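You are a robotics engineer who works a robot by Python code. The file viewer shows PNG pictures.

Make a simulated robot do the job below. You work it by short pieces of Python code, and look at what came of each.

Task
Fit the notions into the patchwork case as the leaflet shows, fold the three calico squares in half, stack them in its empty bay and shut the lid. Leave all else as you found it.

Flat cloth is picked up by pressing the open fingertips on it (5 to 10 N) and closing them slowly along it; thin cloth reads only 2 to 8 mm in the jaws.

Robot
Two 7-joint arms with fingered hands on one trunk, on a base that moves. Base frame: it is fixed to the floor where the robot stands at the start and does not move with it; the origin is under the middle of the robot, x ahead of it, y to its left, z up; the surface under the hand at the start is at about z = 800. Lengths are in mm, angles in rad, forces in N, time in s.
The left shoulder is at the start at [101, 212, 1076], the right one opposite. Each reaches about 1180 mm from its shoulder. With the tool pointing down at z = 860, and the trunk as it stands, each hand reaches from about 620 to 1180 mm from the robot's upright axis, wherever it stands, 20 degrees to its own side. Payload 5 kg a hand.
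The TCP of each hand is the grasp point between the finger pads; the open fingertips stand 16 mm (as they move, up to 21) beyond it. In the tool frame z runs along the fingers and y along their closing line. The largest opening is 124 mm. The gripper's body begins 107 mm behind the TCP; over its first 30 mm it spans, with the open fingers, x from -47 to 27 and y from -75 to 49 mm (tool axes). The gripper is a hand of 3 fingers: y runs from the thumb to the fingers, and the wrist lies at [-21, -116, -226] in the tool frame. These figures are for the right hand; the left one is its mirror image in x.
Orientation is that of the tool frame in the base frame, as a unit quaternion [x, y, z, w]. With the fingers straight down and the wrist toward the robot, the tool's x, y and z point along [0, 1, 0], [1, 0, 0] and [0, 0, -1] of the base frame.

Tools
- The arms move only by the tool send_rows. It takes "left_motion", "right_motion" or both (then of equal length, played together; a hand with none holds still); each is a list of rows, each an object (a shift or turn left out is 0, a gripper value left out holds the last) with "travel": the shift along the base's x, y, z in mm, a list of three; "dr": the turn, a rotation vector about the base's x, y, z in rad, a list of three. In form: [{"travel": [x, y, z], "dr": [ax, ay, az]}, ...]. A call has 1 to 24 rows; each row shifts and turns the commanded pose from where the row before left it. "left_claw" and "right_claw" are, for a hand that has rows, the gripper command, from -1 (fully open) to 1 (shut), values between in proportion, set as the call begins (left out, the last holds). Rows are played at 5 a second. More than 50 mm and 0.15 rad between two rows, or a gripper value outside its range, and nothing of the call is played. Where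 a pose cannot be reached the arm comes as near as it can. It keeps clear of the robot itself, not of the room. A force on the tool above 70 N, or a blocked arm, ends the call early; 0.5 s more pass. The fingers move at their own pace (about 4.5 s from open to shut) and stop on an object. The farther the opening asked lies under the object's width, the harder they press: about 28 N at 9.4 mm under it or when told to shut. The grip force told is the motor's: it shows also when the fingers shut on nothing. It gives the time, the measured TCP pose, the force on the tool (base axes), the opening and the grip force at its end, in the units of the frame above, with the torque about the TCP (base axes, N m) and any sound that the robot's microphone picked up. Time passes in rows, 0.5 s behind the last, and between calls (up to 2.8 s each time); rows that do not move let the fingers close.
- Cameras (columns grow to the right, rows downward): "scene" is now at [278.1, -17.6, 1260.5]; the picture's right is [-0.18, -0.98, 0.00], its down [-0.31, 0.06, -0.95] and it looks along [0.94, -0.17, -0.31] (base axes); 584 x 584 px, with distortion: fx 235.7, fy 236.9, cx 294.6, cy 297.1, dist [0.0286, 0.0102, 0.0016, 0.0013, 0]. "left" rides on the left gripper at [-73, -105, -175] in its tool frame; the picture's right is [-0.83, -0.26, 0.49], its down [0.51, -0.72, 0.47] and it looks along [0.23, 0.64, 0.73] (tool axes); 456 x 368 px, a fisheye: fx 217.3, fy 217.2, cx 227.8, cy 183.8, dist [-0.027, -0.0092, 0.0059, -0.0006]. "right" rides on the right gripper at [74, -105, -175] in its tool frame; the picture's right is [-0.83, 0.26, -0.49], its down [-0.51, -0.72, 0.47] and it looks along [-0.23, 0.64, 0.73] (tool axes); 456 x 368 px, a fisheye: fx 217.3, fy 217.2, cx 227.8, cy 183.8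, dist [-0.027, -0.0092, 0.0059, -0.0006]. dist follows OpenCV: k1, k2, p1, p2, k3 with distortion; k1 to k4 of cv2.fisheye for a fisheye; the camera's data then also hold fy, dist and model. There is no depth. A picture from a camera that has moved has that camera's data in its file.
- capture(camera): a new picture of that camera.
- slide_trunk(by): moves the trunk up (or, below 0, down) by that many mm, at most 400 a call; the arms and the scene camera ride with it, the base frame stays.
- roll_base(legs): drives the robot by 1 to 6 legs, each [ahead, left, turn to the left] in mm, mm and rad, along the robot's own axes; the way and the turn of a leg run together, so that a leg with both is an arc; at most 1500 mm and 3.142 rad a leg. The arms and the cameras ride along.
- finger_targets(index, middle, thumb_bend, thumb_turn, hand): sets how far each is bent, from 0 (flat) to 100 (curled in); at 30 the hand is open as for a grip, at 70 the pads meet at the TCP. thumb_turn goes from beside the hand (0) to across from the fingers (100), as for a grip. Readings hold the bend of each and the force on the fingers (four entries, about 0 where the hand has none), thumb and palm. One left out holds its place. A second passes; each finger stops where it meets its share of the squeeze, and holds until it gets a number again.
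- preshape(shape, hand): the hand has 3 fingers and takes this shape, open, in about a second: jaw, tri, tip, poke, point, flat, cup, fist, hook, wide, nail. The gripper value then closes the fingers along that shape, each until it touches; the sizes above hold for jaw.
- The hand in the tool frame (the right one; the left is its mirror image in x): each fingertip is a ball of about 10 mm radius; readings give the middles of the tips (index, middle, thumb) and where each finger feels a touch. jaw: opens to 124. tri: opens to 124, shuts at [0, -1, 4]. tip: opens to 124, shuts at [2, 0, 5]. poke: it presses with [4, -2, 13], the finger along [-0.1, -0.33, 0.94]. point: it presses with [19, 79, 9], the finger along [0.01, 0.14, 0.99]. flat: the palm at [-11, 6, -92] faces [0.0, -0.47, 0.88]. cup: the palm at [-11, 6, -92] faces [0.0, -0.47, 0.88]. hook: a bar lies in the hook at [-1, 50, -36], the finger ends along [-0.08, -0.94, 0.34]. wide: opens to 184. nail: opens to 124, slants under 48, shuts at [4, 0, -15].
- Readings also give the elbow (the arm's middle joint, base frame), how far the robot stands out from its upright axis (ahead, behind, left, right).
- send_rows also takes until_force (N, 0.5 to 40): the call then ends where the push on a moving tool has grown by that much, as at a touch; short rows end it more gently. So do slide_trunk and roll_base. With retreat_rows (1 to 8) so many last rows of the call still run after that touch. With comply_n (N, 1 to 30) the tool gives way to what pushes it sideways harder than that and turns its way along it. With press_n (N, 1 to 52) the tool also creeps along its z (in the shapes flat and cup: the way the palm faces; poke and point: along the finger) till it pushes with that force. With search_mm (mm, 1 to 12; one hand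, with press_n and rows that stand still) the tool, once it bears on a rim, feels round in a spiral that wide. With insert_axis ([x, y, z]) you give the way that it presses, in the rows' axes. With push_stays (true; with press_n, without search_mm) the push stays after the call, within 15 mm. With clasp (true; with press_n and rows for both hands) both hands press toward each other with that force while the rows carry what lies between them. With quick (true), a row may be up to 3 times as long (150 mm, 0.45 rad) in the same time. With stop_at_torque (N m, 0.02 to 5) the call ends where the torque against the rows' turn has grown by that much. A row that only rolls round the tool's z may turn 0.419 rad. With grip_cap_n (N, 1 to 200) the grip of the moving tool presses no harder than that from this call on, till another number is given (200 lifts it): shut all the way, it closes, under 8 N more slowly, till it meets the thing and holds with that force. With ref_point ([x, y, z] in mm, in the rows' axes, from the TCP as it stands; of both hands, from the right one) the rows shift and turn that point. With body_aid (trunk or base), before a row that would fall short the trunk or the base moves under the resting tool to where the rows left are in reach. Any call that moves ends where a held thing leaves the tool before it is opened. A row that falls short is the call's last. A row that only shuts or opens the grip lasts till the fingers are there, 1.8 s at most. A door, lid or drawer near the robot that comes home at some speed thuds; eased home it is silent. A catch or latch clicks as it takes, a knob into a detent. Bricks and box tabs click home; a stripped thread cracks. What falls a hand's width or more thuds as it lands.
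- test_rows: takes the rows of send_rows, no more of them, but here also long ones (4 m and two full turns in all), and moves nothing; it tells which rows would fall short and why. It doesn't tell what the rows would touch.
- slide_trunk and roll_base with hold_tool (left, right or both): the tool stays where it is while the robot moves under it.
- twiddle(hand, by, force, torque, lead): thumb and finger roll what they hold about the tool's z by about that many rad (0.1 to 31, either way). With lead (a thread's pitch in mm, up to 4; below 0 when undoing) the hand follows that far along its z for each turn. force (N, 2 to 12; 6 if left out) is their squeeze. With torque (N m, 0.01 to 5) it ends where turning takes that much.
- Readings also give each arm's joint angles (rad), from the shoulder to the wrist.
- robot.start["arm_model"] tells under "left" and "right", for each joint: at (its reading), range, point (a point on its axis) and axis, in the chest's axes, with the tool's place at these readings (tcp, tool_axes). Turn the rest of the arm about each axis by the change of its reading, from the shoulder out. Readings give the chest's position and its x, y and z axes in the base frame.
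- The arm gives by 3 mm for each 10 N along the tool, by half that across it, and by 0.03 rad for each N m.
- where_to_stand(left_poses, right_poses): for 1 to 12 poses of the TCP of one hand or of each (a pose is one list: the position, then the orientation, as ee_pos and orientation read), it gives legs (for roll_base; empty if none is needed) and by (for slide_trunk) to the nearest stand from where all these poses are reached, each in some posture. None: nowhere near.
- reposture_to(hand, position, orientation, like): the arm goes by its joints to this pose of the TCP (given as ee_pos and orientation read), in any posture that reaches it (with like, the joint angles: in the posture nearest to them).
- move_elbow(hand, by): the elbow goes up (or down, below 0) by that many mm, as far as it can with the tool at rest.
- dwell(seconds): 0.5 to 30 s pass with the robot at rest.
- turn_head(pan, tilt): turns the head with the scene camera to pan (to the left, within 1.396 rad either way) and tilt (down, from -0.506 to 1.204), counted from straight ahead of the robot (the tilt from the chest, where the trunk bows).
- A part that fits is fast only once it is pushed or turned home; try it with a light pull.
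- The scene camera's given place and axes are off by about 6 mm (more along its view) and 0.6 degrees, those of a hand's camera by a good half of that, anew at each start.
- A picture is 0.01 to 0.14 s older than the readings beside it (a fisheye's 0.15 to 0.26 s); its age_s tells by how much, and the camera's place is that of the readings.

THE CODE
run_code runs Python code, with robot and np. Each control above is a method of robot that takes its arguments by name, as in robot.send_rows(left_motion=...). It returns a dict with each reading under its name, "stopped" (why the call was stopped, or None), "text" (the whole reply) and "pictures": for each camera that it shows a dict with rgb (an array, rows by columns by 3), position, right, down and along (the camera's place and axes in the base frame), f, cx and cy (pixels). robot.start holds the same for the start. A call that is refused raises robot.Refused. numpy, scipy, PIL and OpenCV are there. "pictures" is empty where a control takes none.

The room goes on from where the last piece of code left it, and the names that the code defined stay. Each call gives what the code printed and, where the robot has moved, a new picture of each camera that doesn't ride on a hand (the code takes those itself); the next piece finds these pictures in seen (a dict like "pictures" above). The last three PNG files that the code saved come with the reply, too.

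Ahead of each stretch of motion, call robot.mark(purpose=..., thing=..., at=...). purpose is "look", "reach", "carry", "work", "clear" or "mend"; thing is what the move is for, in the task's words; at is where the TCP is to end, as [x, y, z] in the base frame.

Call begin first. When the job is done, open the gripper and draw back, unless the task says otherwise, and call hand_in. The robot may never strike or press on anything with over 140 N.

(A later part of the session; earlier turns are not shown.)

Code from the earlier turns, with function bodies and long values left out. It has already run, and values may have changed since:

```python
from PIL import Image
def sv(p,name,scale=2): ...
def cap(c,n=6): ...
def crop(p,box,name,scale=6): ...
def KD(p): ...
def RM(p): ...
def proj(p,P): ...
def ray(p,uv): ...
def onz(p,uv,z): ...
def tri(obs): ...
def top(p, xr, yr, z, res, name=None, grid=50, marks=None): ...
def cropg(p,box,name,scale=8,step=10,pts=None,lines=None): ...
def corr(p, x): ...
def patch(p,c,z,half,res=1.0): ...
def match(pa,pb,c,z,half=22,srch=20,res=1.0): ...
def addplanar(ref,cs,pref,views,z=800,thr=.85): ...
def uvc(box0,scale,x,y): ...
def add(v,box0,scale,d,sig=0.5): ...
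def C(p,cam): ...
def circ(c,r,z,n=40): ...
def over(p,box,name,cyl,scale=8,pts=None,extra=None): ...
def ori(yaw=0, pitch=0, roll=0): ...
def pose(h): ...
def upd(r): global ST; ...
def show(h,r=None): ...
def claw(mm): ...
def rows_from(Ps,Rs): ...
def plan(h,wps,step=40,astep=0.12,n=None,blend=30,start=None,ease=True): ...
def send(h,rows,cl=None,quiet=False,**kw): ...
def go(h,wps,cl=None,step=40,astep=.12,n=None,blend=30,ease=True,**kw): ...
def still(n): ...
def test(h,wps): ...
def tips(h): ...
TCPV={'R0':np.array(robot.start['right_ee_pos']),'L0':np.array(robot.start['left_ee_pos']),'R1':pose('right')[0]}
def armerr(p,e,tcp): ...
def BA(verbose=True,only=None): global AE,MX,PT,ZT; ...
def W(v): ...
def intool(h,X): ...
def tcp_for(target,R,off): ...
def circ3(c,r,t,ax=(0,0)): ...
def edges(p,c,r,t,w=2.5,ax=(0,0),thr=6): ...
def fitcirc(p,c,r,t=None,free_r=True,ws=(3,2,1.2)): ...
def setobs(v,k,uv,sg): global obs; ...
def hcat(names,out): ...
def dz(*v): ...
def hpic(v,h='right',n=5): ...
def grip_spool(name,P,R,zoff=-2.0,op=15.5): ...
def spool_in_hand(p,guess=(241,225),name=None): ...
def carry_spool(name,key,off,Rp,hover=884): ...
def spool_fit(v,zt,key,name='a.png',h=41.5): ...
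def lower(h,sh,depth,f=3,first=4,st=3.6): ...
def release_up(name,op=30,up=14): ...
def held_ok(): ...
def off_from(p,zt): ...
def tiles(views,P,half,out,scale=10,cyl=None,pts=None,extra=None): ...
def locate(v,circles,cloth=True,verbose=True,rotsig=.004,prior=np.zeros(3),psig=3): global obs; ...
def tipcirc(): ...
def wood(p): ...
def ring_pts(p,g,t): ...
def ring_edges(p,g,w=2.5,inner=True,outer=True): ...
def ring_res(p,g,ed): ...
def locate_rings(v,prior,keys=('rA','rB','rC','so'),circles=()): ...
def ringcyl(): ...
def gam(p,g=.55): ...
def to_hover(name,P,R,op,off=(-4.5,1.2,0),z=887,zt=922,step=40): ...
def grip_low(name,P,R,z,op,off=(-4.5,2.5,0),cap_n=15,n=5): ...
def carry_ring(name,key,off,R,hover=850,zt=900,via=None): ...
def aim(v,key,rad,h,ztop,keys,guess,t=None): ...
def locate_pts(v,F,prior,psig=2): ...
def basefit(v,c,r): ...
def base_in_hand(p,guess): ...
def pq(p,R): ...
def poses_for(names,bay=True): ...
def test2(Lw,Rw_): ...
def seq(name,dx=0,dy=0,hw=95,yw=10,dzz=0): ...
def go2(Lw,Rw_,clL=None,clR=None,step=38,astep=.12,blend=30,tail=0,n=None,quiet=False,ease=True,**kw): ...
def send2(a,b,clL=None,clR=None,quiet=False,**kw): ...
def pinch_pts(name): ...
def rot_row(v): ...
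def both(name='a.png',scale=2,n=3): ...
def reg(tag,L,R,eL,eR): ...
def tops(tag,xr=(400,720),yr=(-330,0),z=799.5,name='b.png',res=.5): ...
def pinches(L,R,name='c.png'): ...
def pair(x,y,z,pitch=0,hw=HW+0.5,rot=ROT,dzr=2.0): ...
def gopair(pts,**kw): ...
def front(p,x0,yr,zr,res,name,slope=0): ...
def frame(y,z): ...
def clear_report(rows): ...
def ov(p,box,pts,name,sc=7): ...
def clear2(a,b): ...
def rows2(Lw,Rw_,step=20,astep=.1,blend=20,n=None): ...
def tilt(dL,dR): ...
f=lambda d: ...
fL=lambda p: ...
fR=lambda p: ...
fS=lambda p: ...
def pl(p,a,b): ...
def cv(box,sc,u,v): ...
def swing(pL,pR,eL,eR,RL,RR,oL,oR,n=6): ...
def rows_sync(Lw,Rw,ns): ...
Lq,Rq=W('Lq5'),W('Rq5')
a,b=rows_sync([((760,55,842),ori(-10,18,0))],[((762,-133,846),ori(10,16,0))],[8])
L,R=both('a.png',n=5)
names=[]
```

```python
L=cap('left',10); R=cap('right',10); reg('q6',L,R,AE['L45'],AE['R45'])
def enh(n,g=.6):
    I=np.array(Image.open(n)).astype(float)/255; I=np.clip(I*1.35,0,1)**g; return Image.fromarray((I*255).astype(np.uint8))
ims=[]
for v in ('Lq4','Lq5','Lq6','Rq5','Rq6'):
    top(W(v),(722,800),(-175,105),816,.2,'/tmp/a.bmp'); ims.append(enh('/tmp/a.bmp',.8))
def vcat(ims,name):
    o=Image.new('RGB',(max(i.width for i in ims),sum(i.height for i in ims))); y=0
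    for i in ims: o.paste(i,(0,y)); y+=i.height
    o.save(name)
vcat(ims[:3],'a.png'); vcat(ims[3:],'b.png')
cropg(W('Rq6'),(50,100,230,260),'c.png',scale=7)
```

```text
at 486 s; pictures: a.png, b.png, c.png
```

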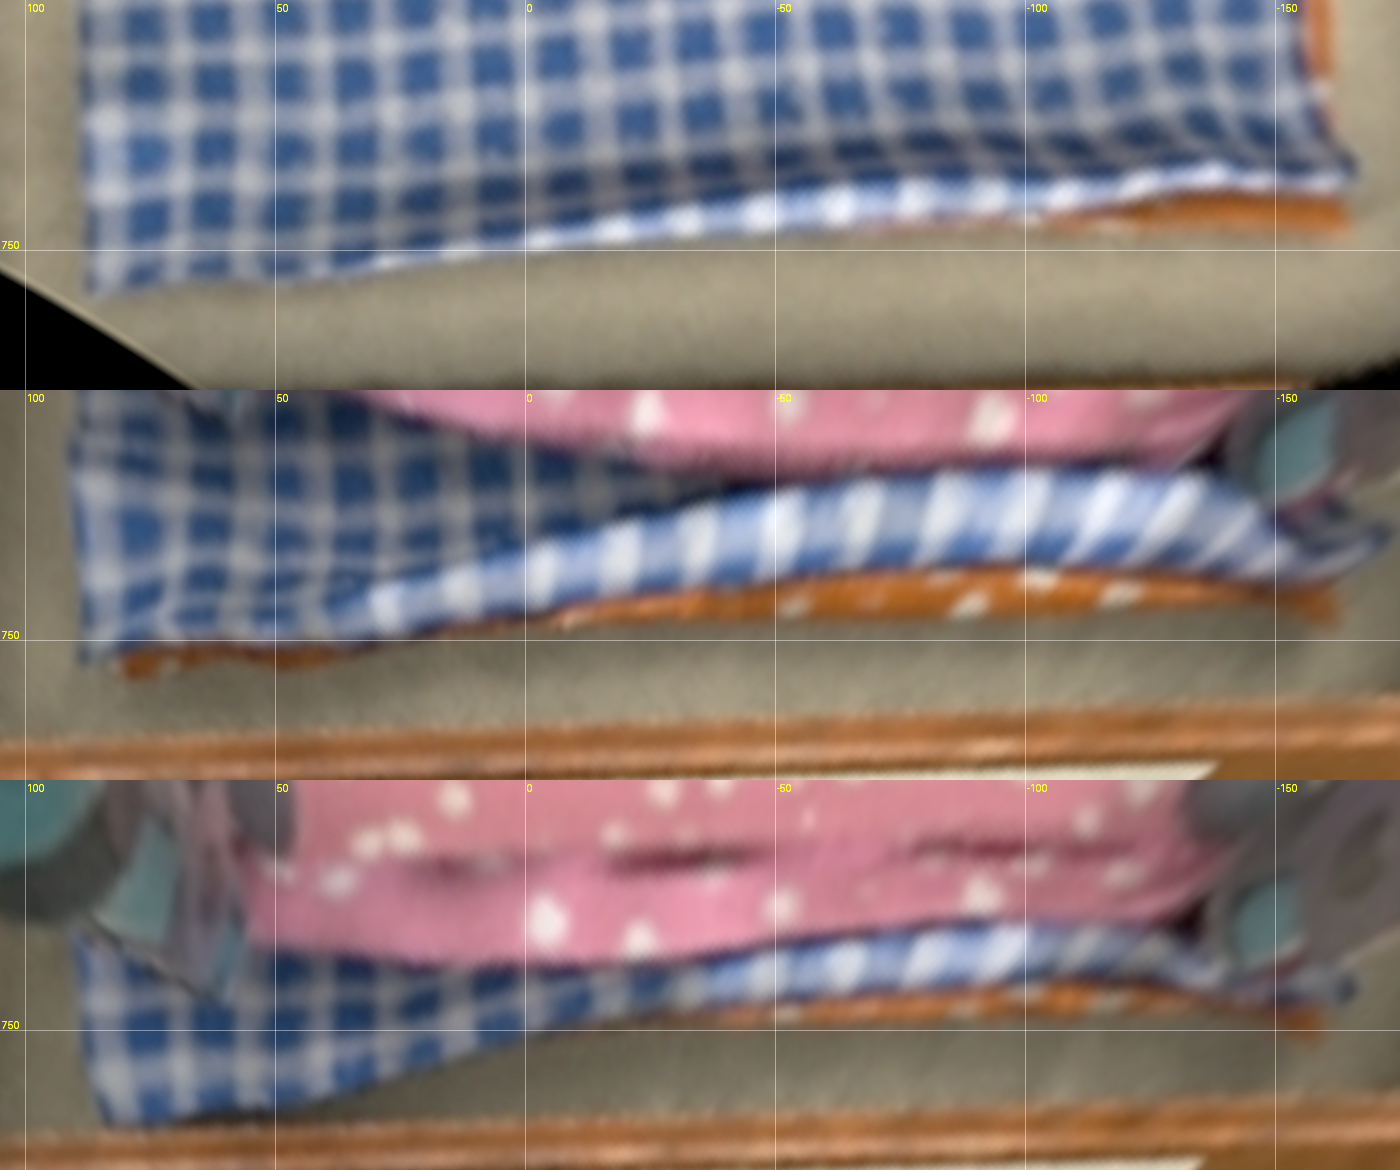

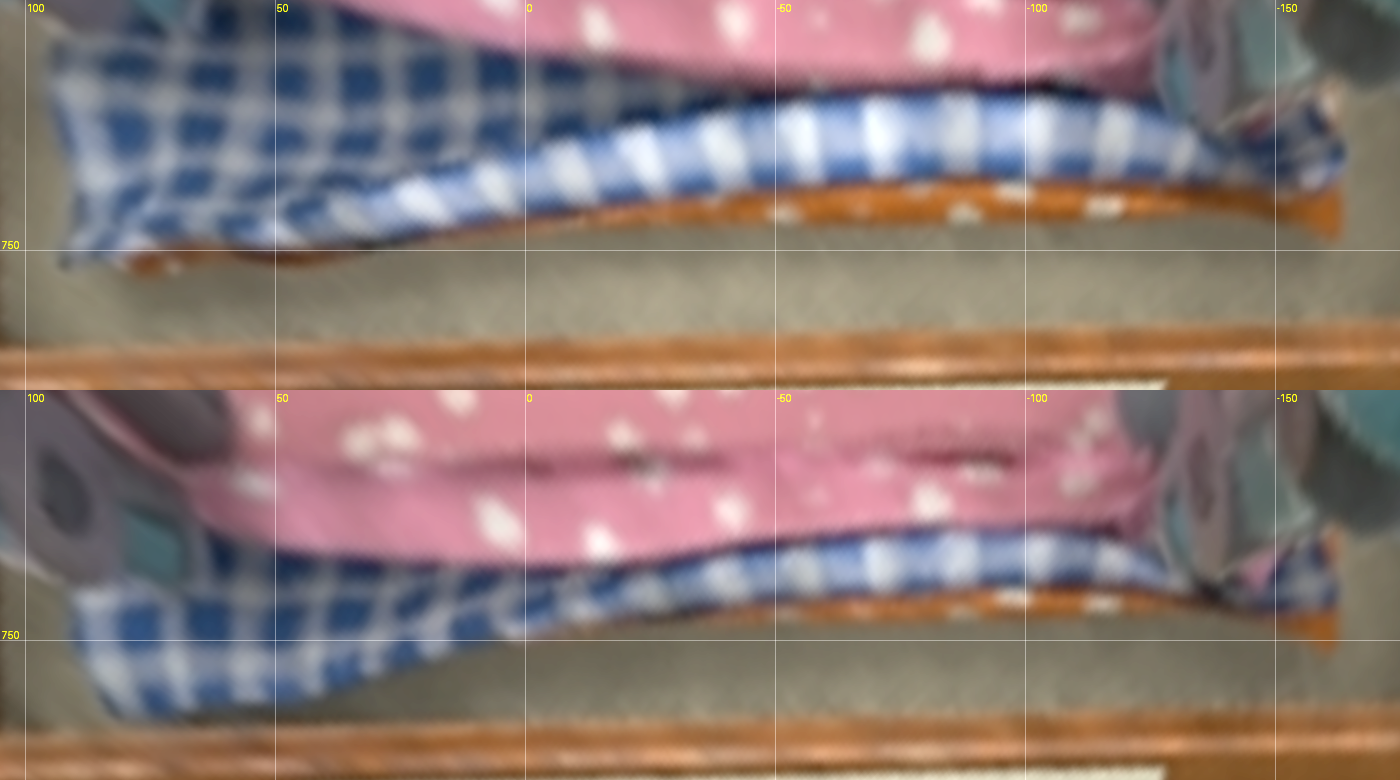

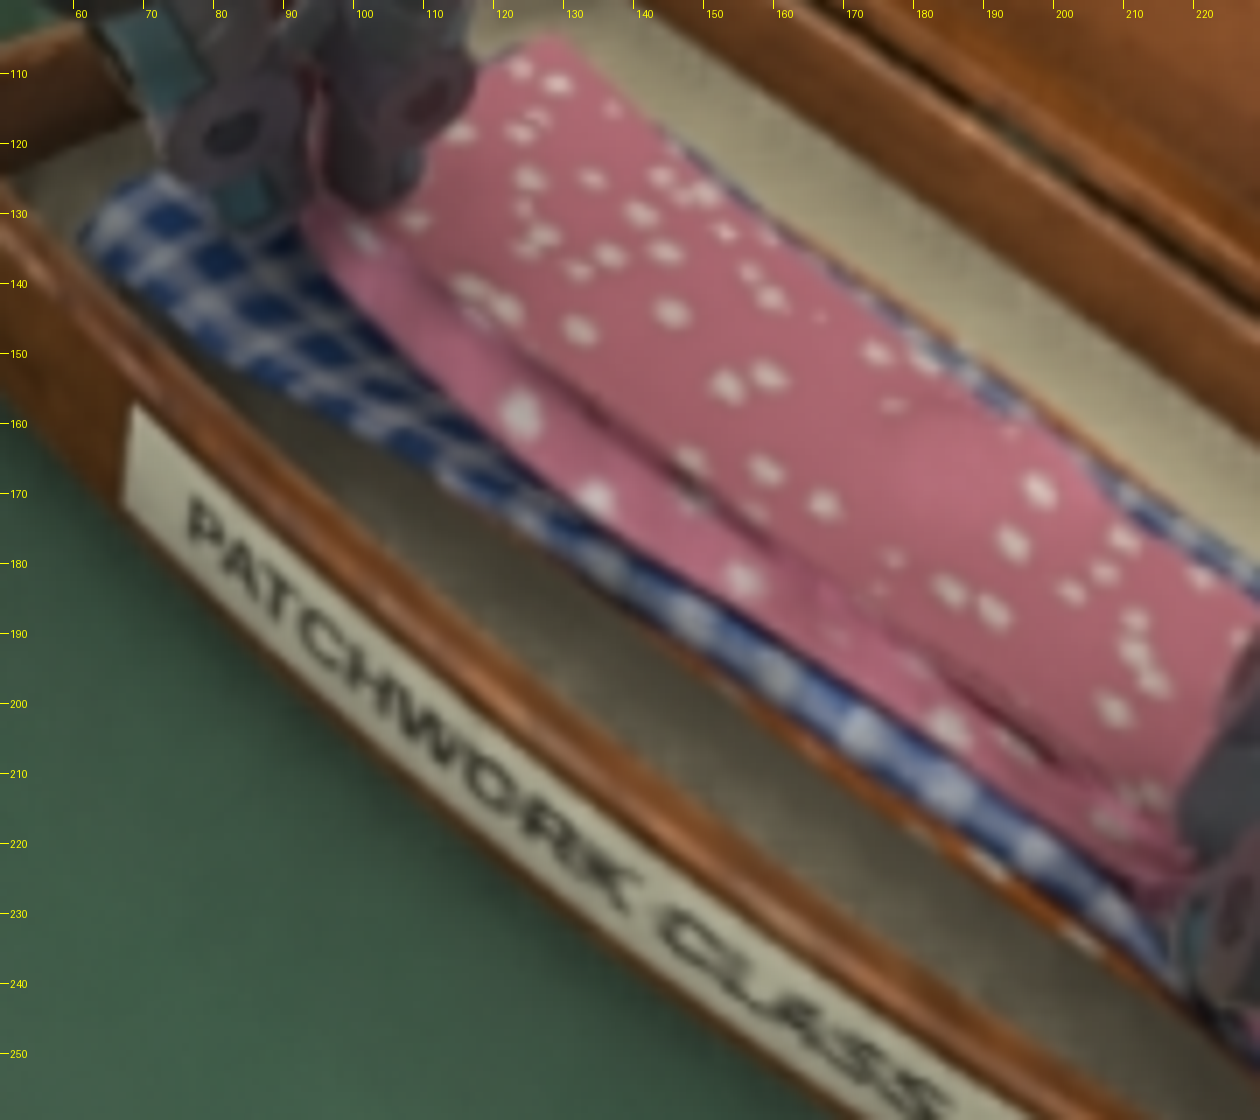

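```python
robot.mark(purpose='clear',thing='pink calico square',at=[756.0,-39.0,900.0])
up=lambda dz:{'travel':[0,0,dz]}
a=[up(2),up(2),up(1)]+still(3); b=[up(1.5),up(1.5),up(1)]+still(3)
send2(a,b,claw(26),claw(26),quiet=True)
a,b=rows_sync([((753,55,868),ori(-10,17,0)),((752,57,905),ori(-10,14,0))],[((755,-133,870),ori(10,16,0)),((754,-135,905),ori(10,14,0))],[4,3])
send2(a+still(3),b+still(3))
L,R=both('a.png',n=5); reg('q7',L,R,AE['L45'],AE['R45'])
tops('q7',(700,950),(-210,140),816,'c.png',res=.42)
```

```text
[left] t=489.3 p=[751.7  57.4 904.9] yaw/pitch/roll=[-9.82 13.7   0.03] F=[-0.2, 0.1, -0.4] T=[-0.05, -0.07, -0.01] open=27.0 grip=0.0 ff=[0.1, 0.1, 0.0, 0.1, 0.0, 0.0] stopped=None
[right] t=489.3 p=[ 753.9 -135.3  905.2] yaw/pitch/roll=[10.08 13.84 -0.24] F=[-0.3, -0.3, 0.2] T=[0.02, -0.03, 0.03] open=25.5 grip=0.0 ff=[0.0, 0.0, 0.1, 0.1, 0.0, 0.0] stopped=None
   > left_mean force: [-0.18, 0.17, -0.33]
   > right_mean force: [-0.23, -0.31, -0.03]
   > left joints allow a turn about the tool's z of: [4.014, -1.745]
   > right joints allow a turn about the tool's z of: [1.92, -4.014]
   > stops so far: 1
elbows [439.0, 523.0, 1084.9] [390.8, -577.8, 1124.1]
at 489 s; pictures: scene, a.png, c.png
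```

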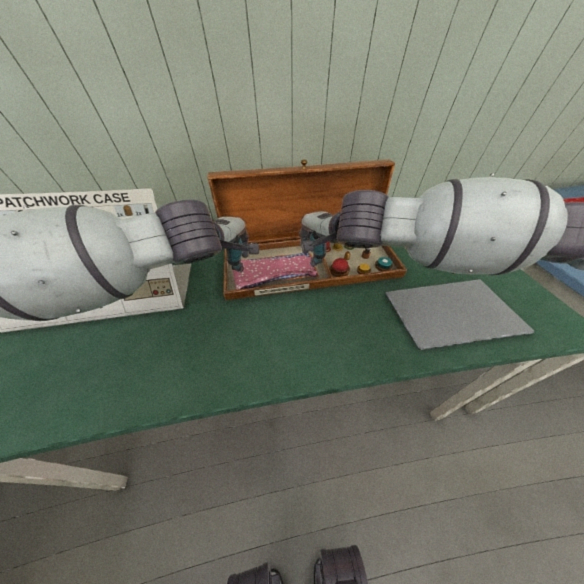

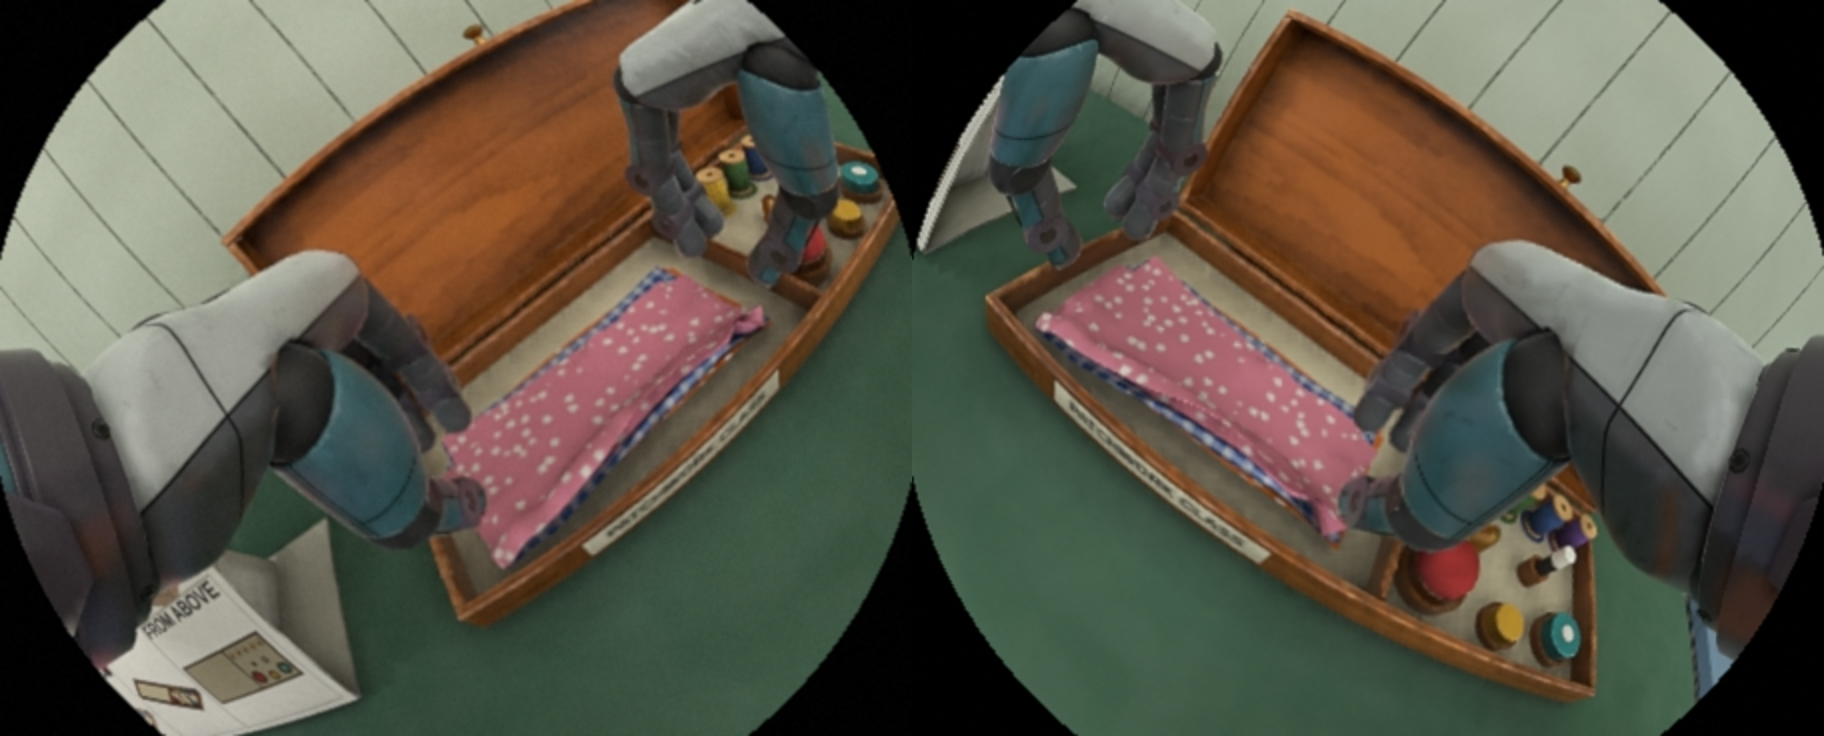

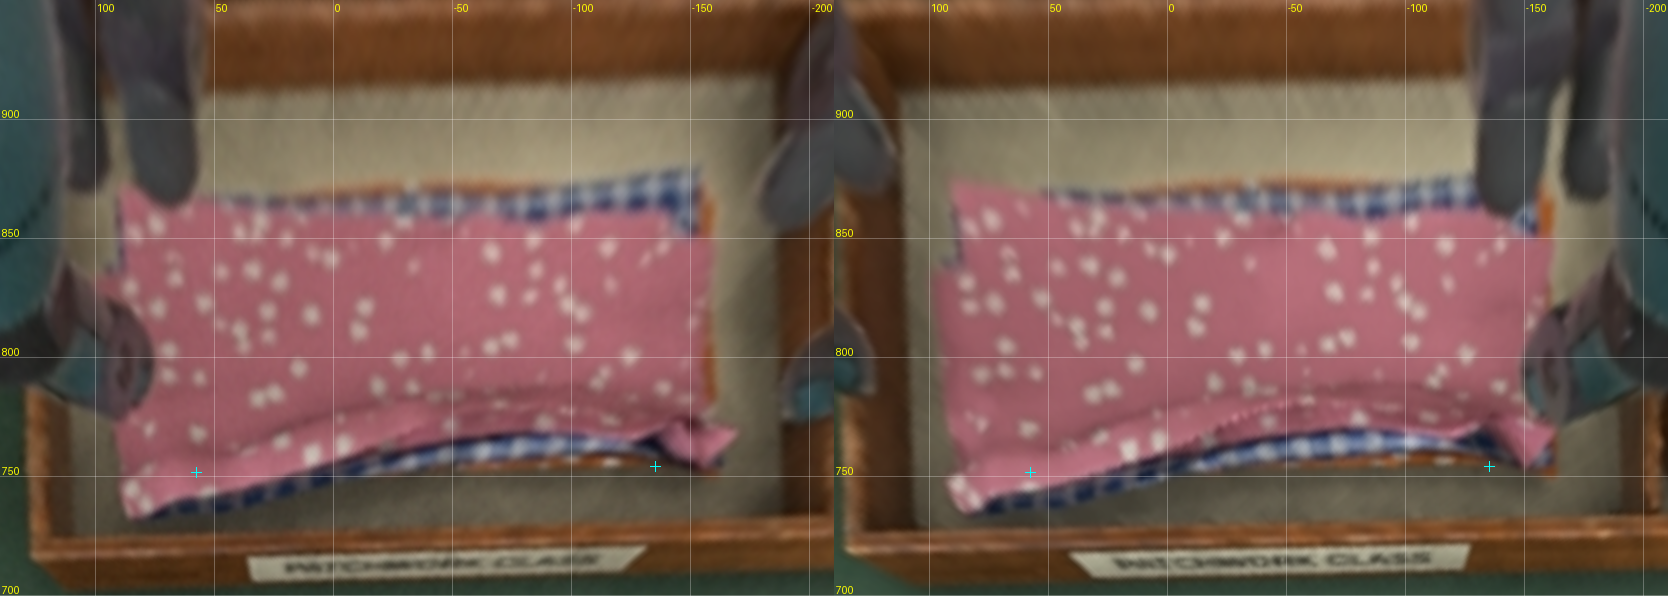

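```python
L=cap('left',10); R=cap('right',10); reg('q7',L,R,AE['L45'],AE['R45'])
cropg(W('Lq7'),(205,200,295,290),'/tmp/a.bmp',scale=10); cropg(W('Rq7'),(55,115,145,205),'/tmp/b.bmp',scale=10); hcat(['/tmp/a.bmp','/tmp/b.bmp'],'a.png')
cropg(W('Lq7'),(300,120,390,210),'/tmp/a.bmp',scale=10); cropg(W('Rq7'),(150,190,240,280),'/tmp/b.bmp',scale=10); hcat(['/tmp/a.bmp','/tmp/b.bmp'],'b.png')
S=cap('scene',10); Sc=C(S,'s'); cropg(Sc,(222,240,330,298),'c.png',scale=14)
```

```text
at 489 s; pictures: a.png, b.png, c.png
```

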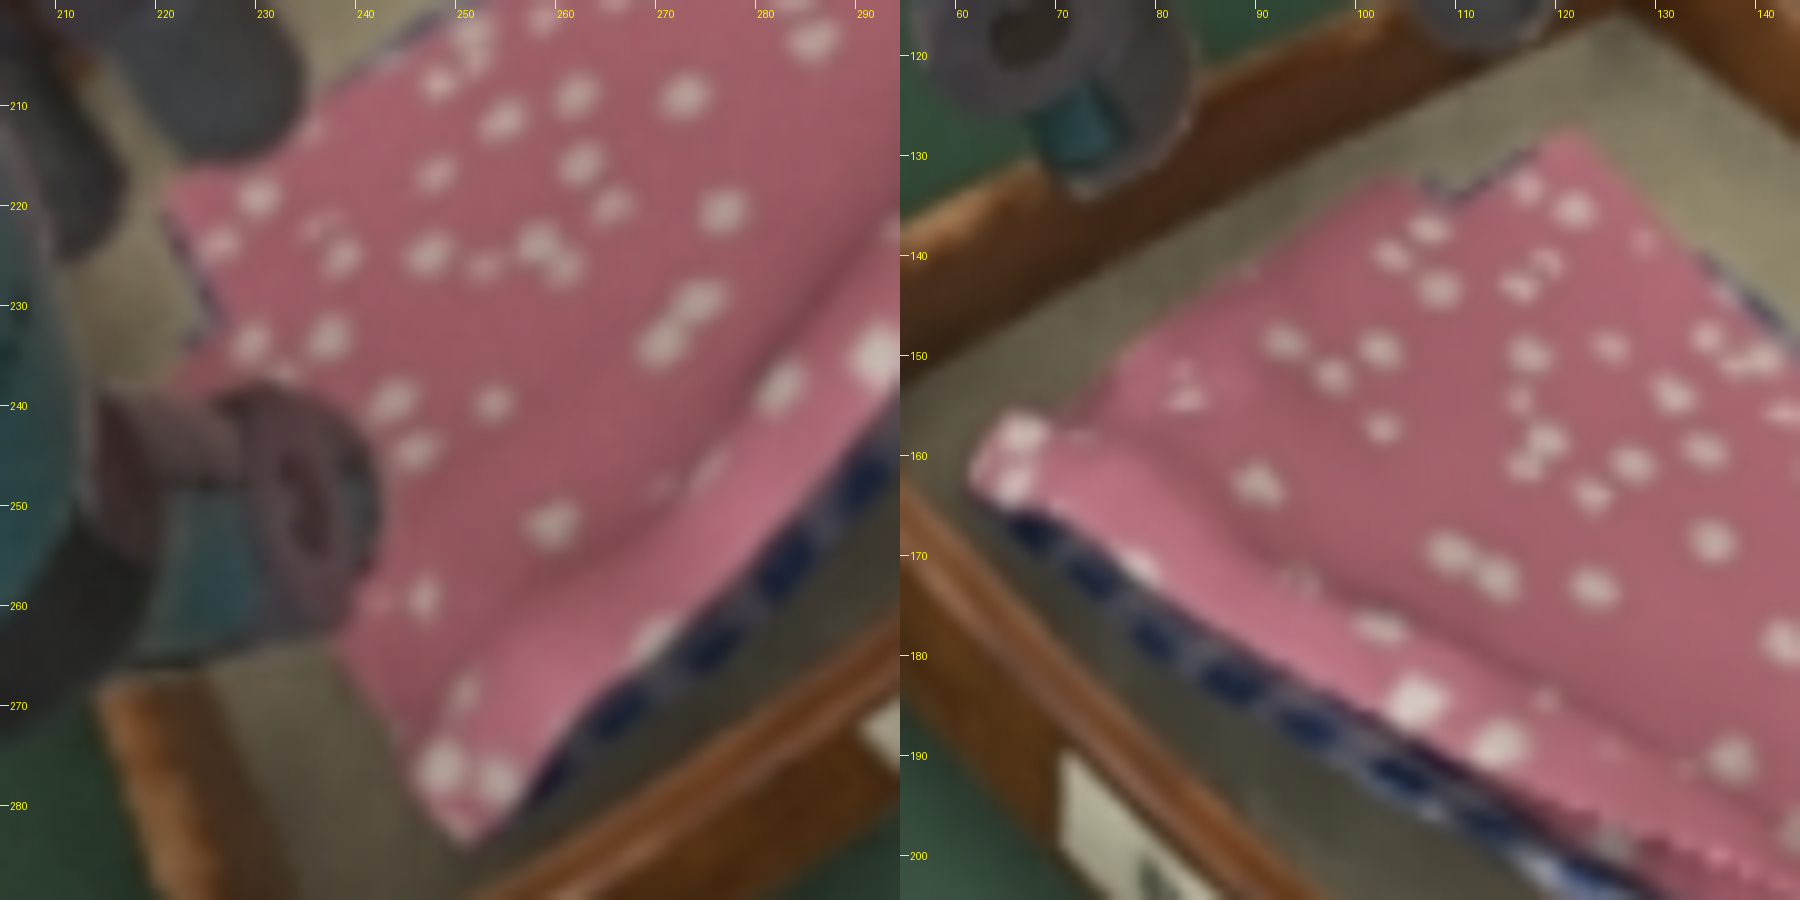

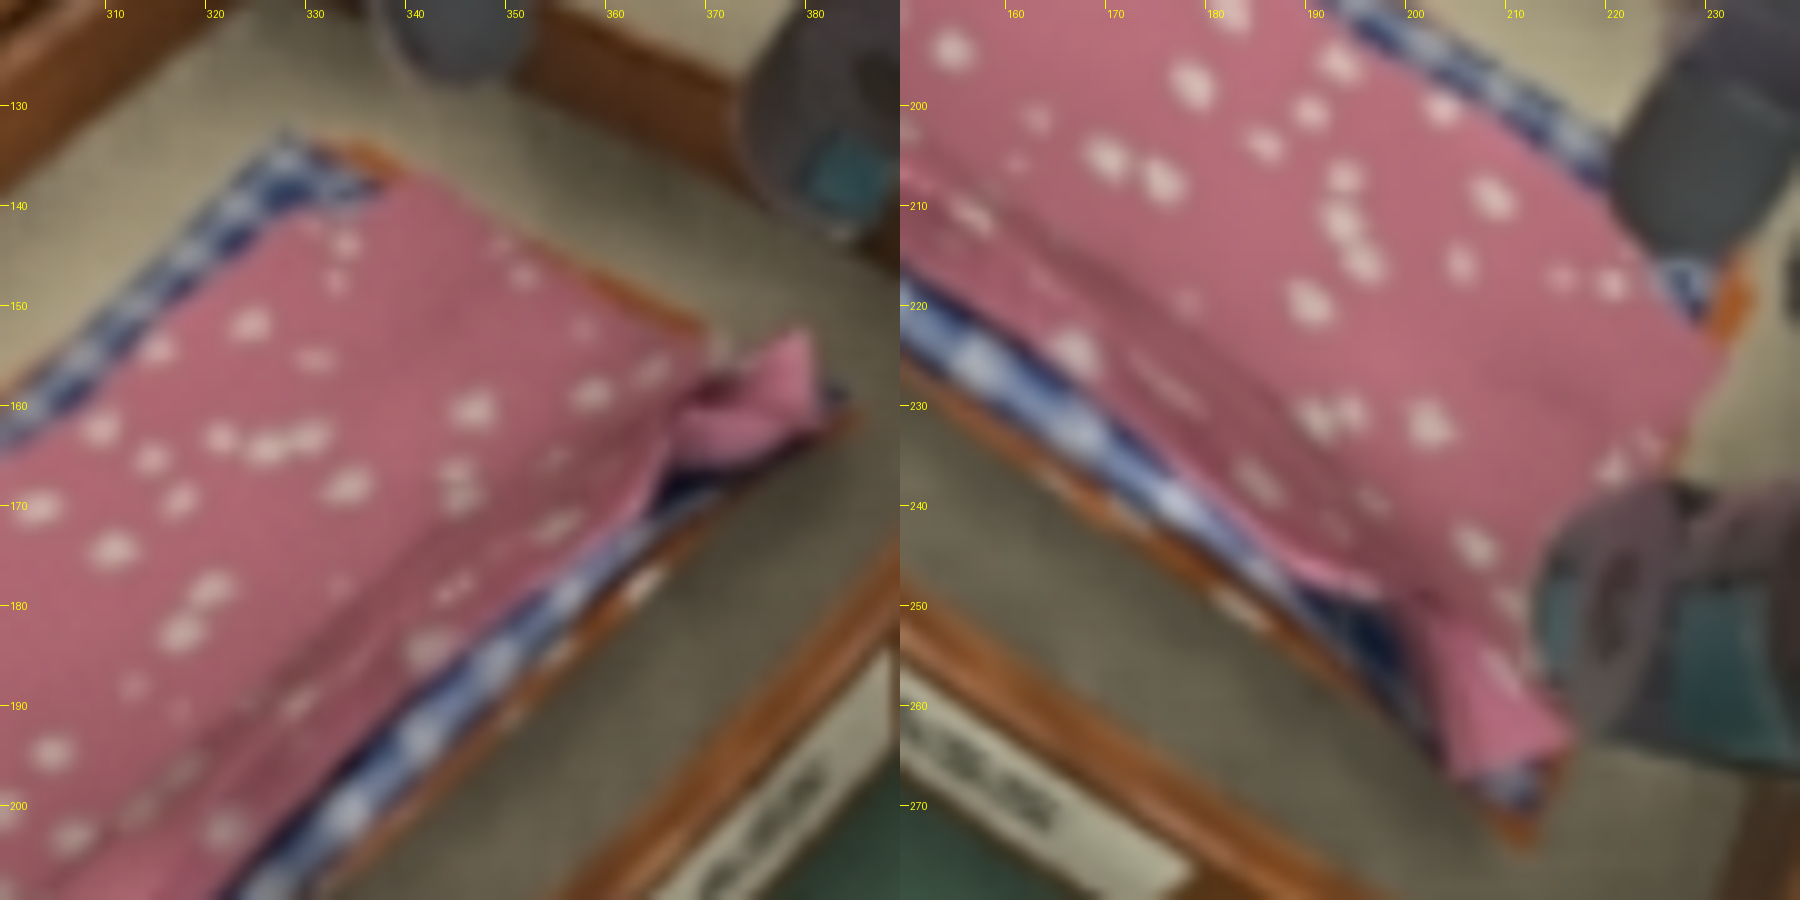

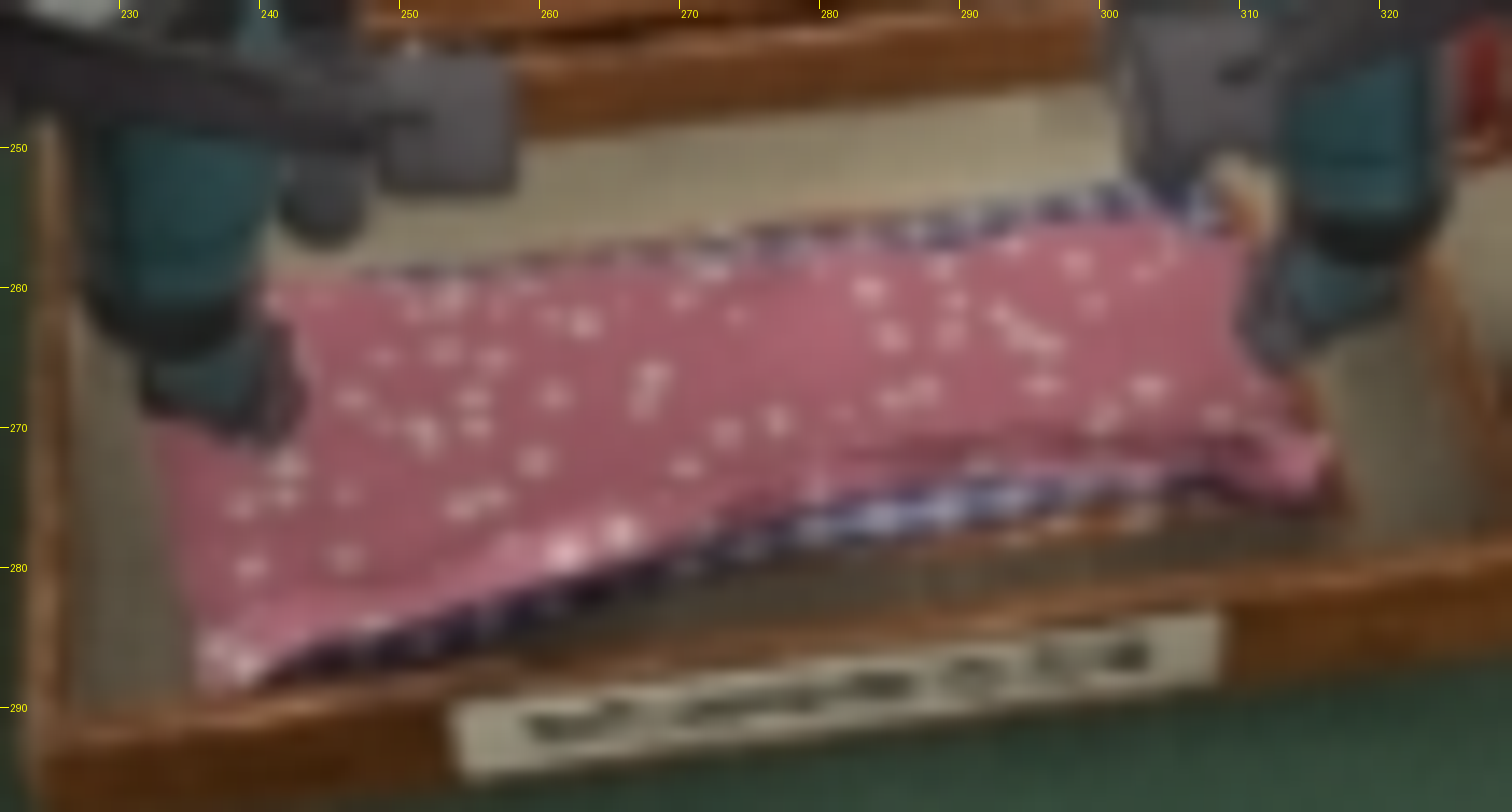

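```python
Lq,Rq=W('Lq7'),W('Rq7')
O={'pink top L':((221,217.3),(121.7,127)),'blue low L':((221.3,221),(117.7,129.3)),'blue top L':((223,233),(106.7,131.7)),'notch':((226.5,231),(110,135)),'d':((226.7,223.7),(117,133.3)),'d2':((229.7,233.7),(107.5,137.3)),'crease dot':((248.7,276.3),(66.3,157.7)),'crease dot2':((254.3,277.7),(65.7,163)),'big1':((292,235.5),(106.3,184.5)),'pink bot R':((341,136.5),(232,224.7)),'tipR':((379.5,152),(217,263.5)),'big4':((342.5,184.3),(167,224.5)),'dd':((259.7,252),(90.3,163))}
for k,o in O.items():
    X,e=tri([(Lq,o[0]),(Rq,o[1])]); print(k,X.round(1),np.abs(e).max().round(1), onz(Lq,o[0],814).round(0),onz(Rq,o[1],814).round(0))
print('pink top R',onz(Lq,(328.5,140),815), 'pink bot L',onz(Rq,(104.5,132),812))
# blue's corners before the pink was laid
cropg(W('Lq4'),(260,280,330,368),'/tmp/a.bmp',scale=9); cropg(W('Rq4'),(0,185,90,273),'/tmp/b.bmp',scale=9); hcat(['/tmp/a.bmp','/tmp/b.bmp'],'a.png')
top(Lq,(720,900),(30,130),813,.18,'/tmp/a.bmp'); top(Rq,(720,900),(30,130),813,.18,'/tmp/b.bmp'); top(W('Lq4'),(720,900),(30,130),813,.18,'/tmp/c.bmp'); hcat(['/tmp/a.bmp','/tmp/b.bmp','/tmp/c.bmp'],'b.png')
```

```text
pink top L [866.3  85.9 822.6] 0.2 [876.  89. 814.] [877.  93. 814.]
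blue low L [861.8  89.1 818.2] 0.4 [868.  91. 814.] [866.  92. 814.]
blue top L [837.9  94.4 818.1] 0.2 [842.  96. 814.] [843.  98. 814.]
notch [844.2  90.  811.2] 0.2 [841.  89. 814.] [842.  88. 814.]
d [854.6  83.7 814.7] 0.3 [854.  84. 814.] [856.  85. 814.]
d2 [833.3  86.2 813.4] 0.4 [832.  86. 814.] [834.  86. 814.]
crease dot [740.8  82.6 823.7] 0.5 [746.  86. 814.] [748.  90. 814.]
crease dot2 [736.3  77.7 820.6] 0.4 [740.  80. 814.] [741.  83. 814.]
big1 [750.9   9.8 829.5] 0.5 [761.  10. 814.] [763.  17. 814.]
pink bot R [ 854.3 -162.1  812.1] 0.0 [ 852. -161.  814.] [ 852. -162.  814.]
tipR [ 758.3 -158.1  831.2] 0.1 [ 771. -171.  814.] [ 771. -164.  814.]
big4 [759.1 -80.6 835.1] 0.4 [774. -89. 814.] [776. -80. 814.]
dd [767.1  56.8 818.6] 0.4 [770.  58. 814.] [771.  60. 814.]
pink top R [ 864.48 -140.46  815.  ] pink bot L [840.78 101.07 812.  ]
at 489 s; pictures: a.png, b.png
```

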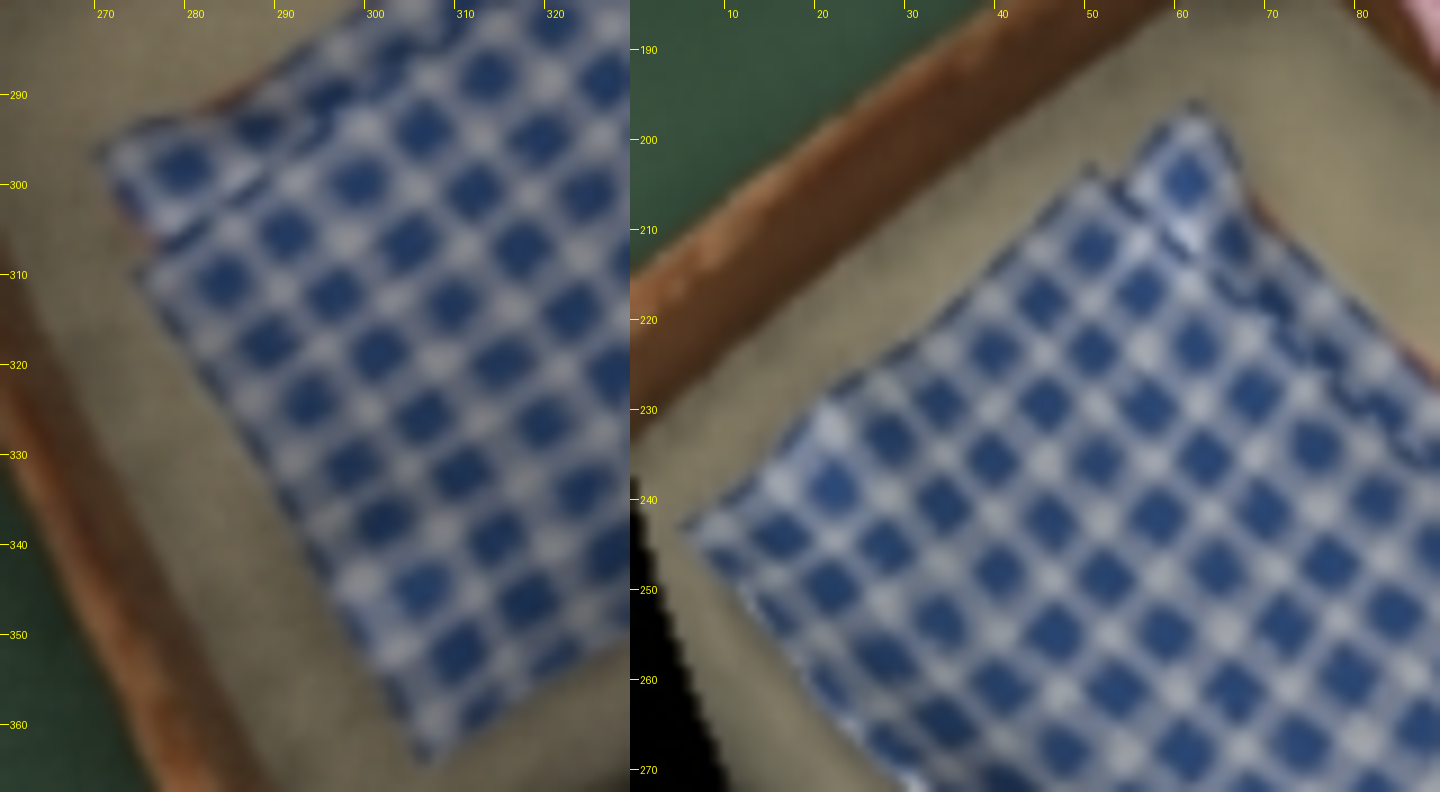

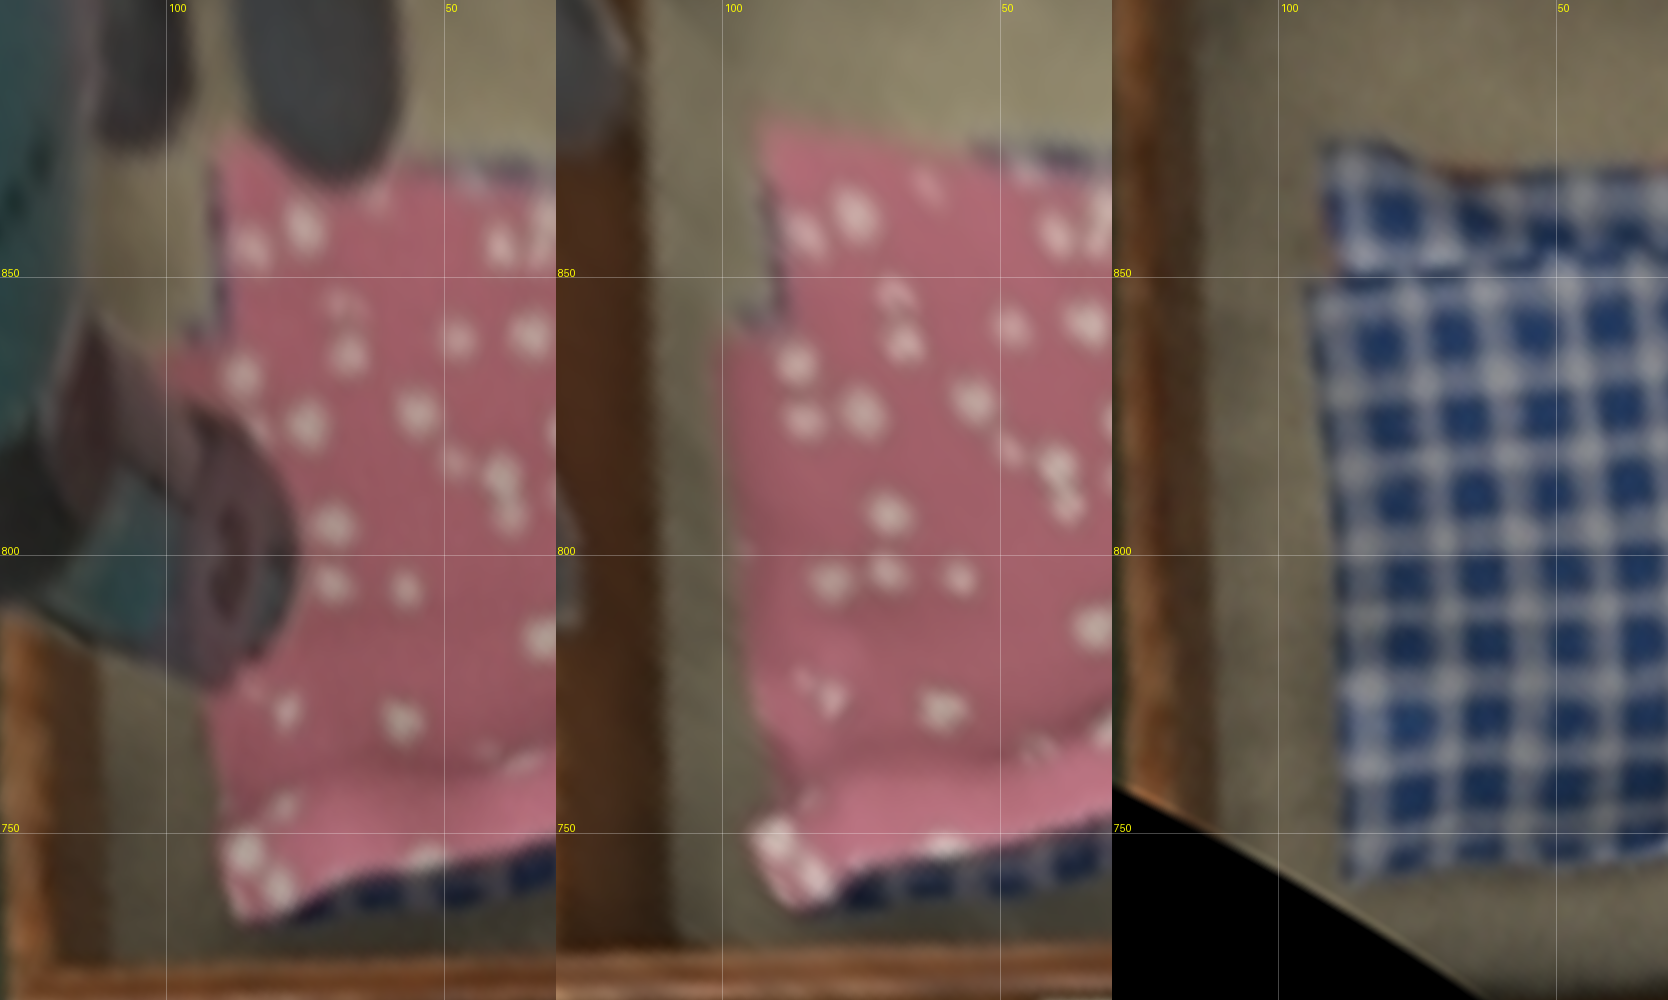

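```python
K0=np.array([969,-148,1062.]); names=[]
for i,(nm,p) in enumerate([('Lq4',W('Lq4')),('Lq7',W('Lq7')),('Rq7',W('Rq7')),('Rq6',W('Rq6')),('S',Sc)]):
    u,v=proj(p,K0); print(nm,u.round(1),v.round(1),p['position'].round()); u=int(u);v=int(v); h=16 if nm!='S' else 8
    cropg(p,(u-h,v-h+3,u+h,v+h+3),f'/tmp/k{i}.bmp',scale=12*16//h,step=5); names.append(f'/tmp/k{i}.bmp')
hcat(names,'a.png')
cropg(W('Lq7'),(100,100,240,200),'/tmp/a.bmp',scale=6); cropg(W('Rq7'),(110,0,220,130),'/tmp/b.bmp',scale=6); hcat(['/tmp/a.bmp','/tmp/b.bmp'],'b.png')
cropg(Sc,(195,145,420,305),'c.png',scale=7)
```

```text
Lq4 301.9 53.7 [ 716.   12. 1127.]
Lq7 237.4 15.9 [ 598.   11. 1050.]
Rq7 328.0 87.9 [ 600.  -87. 1042.]
Rq6 346.7 66.7 [603. -86. 978.]
S 303.8 161.6 [ 238.  -11. 1315.]
at 489 s; pictures: a.png, b.png, c.png
```

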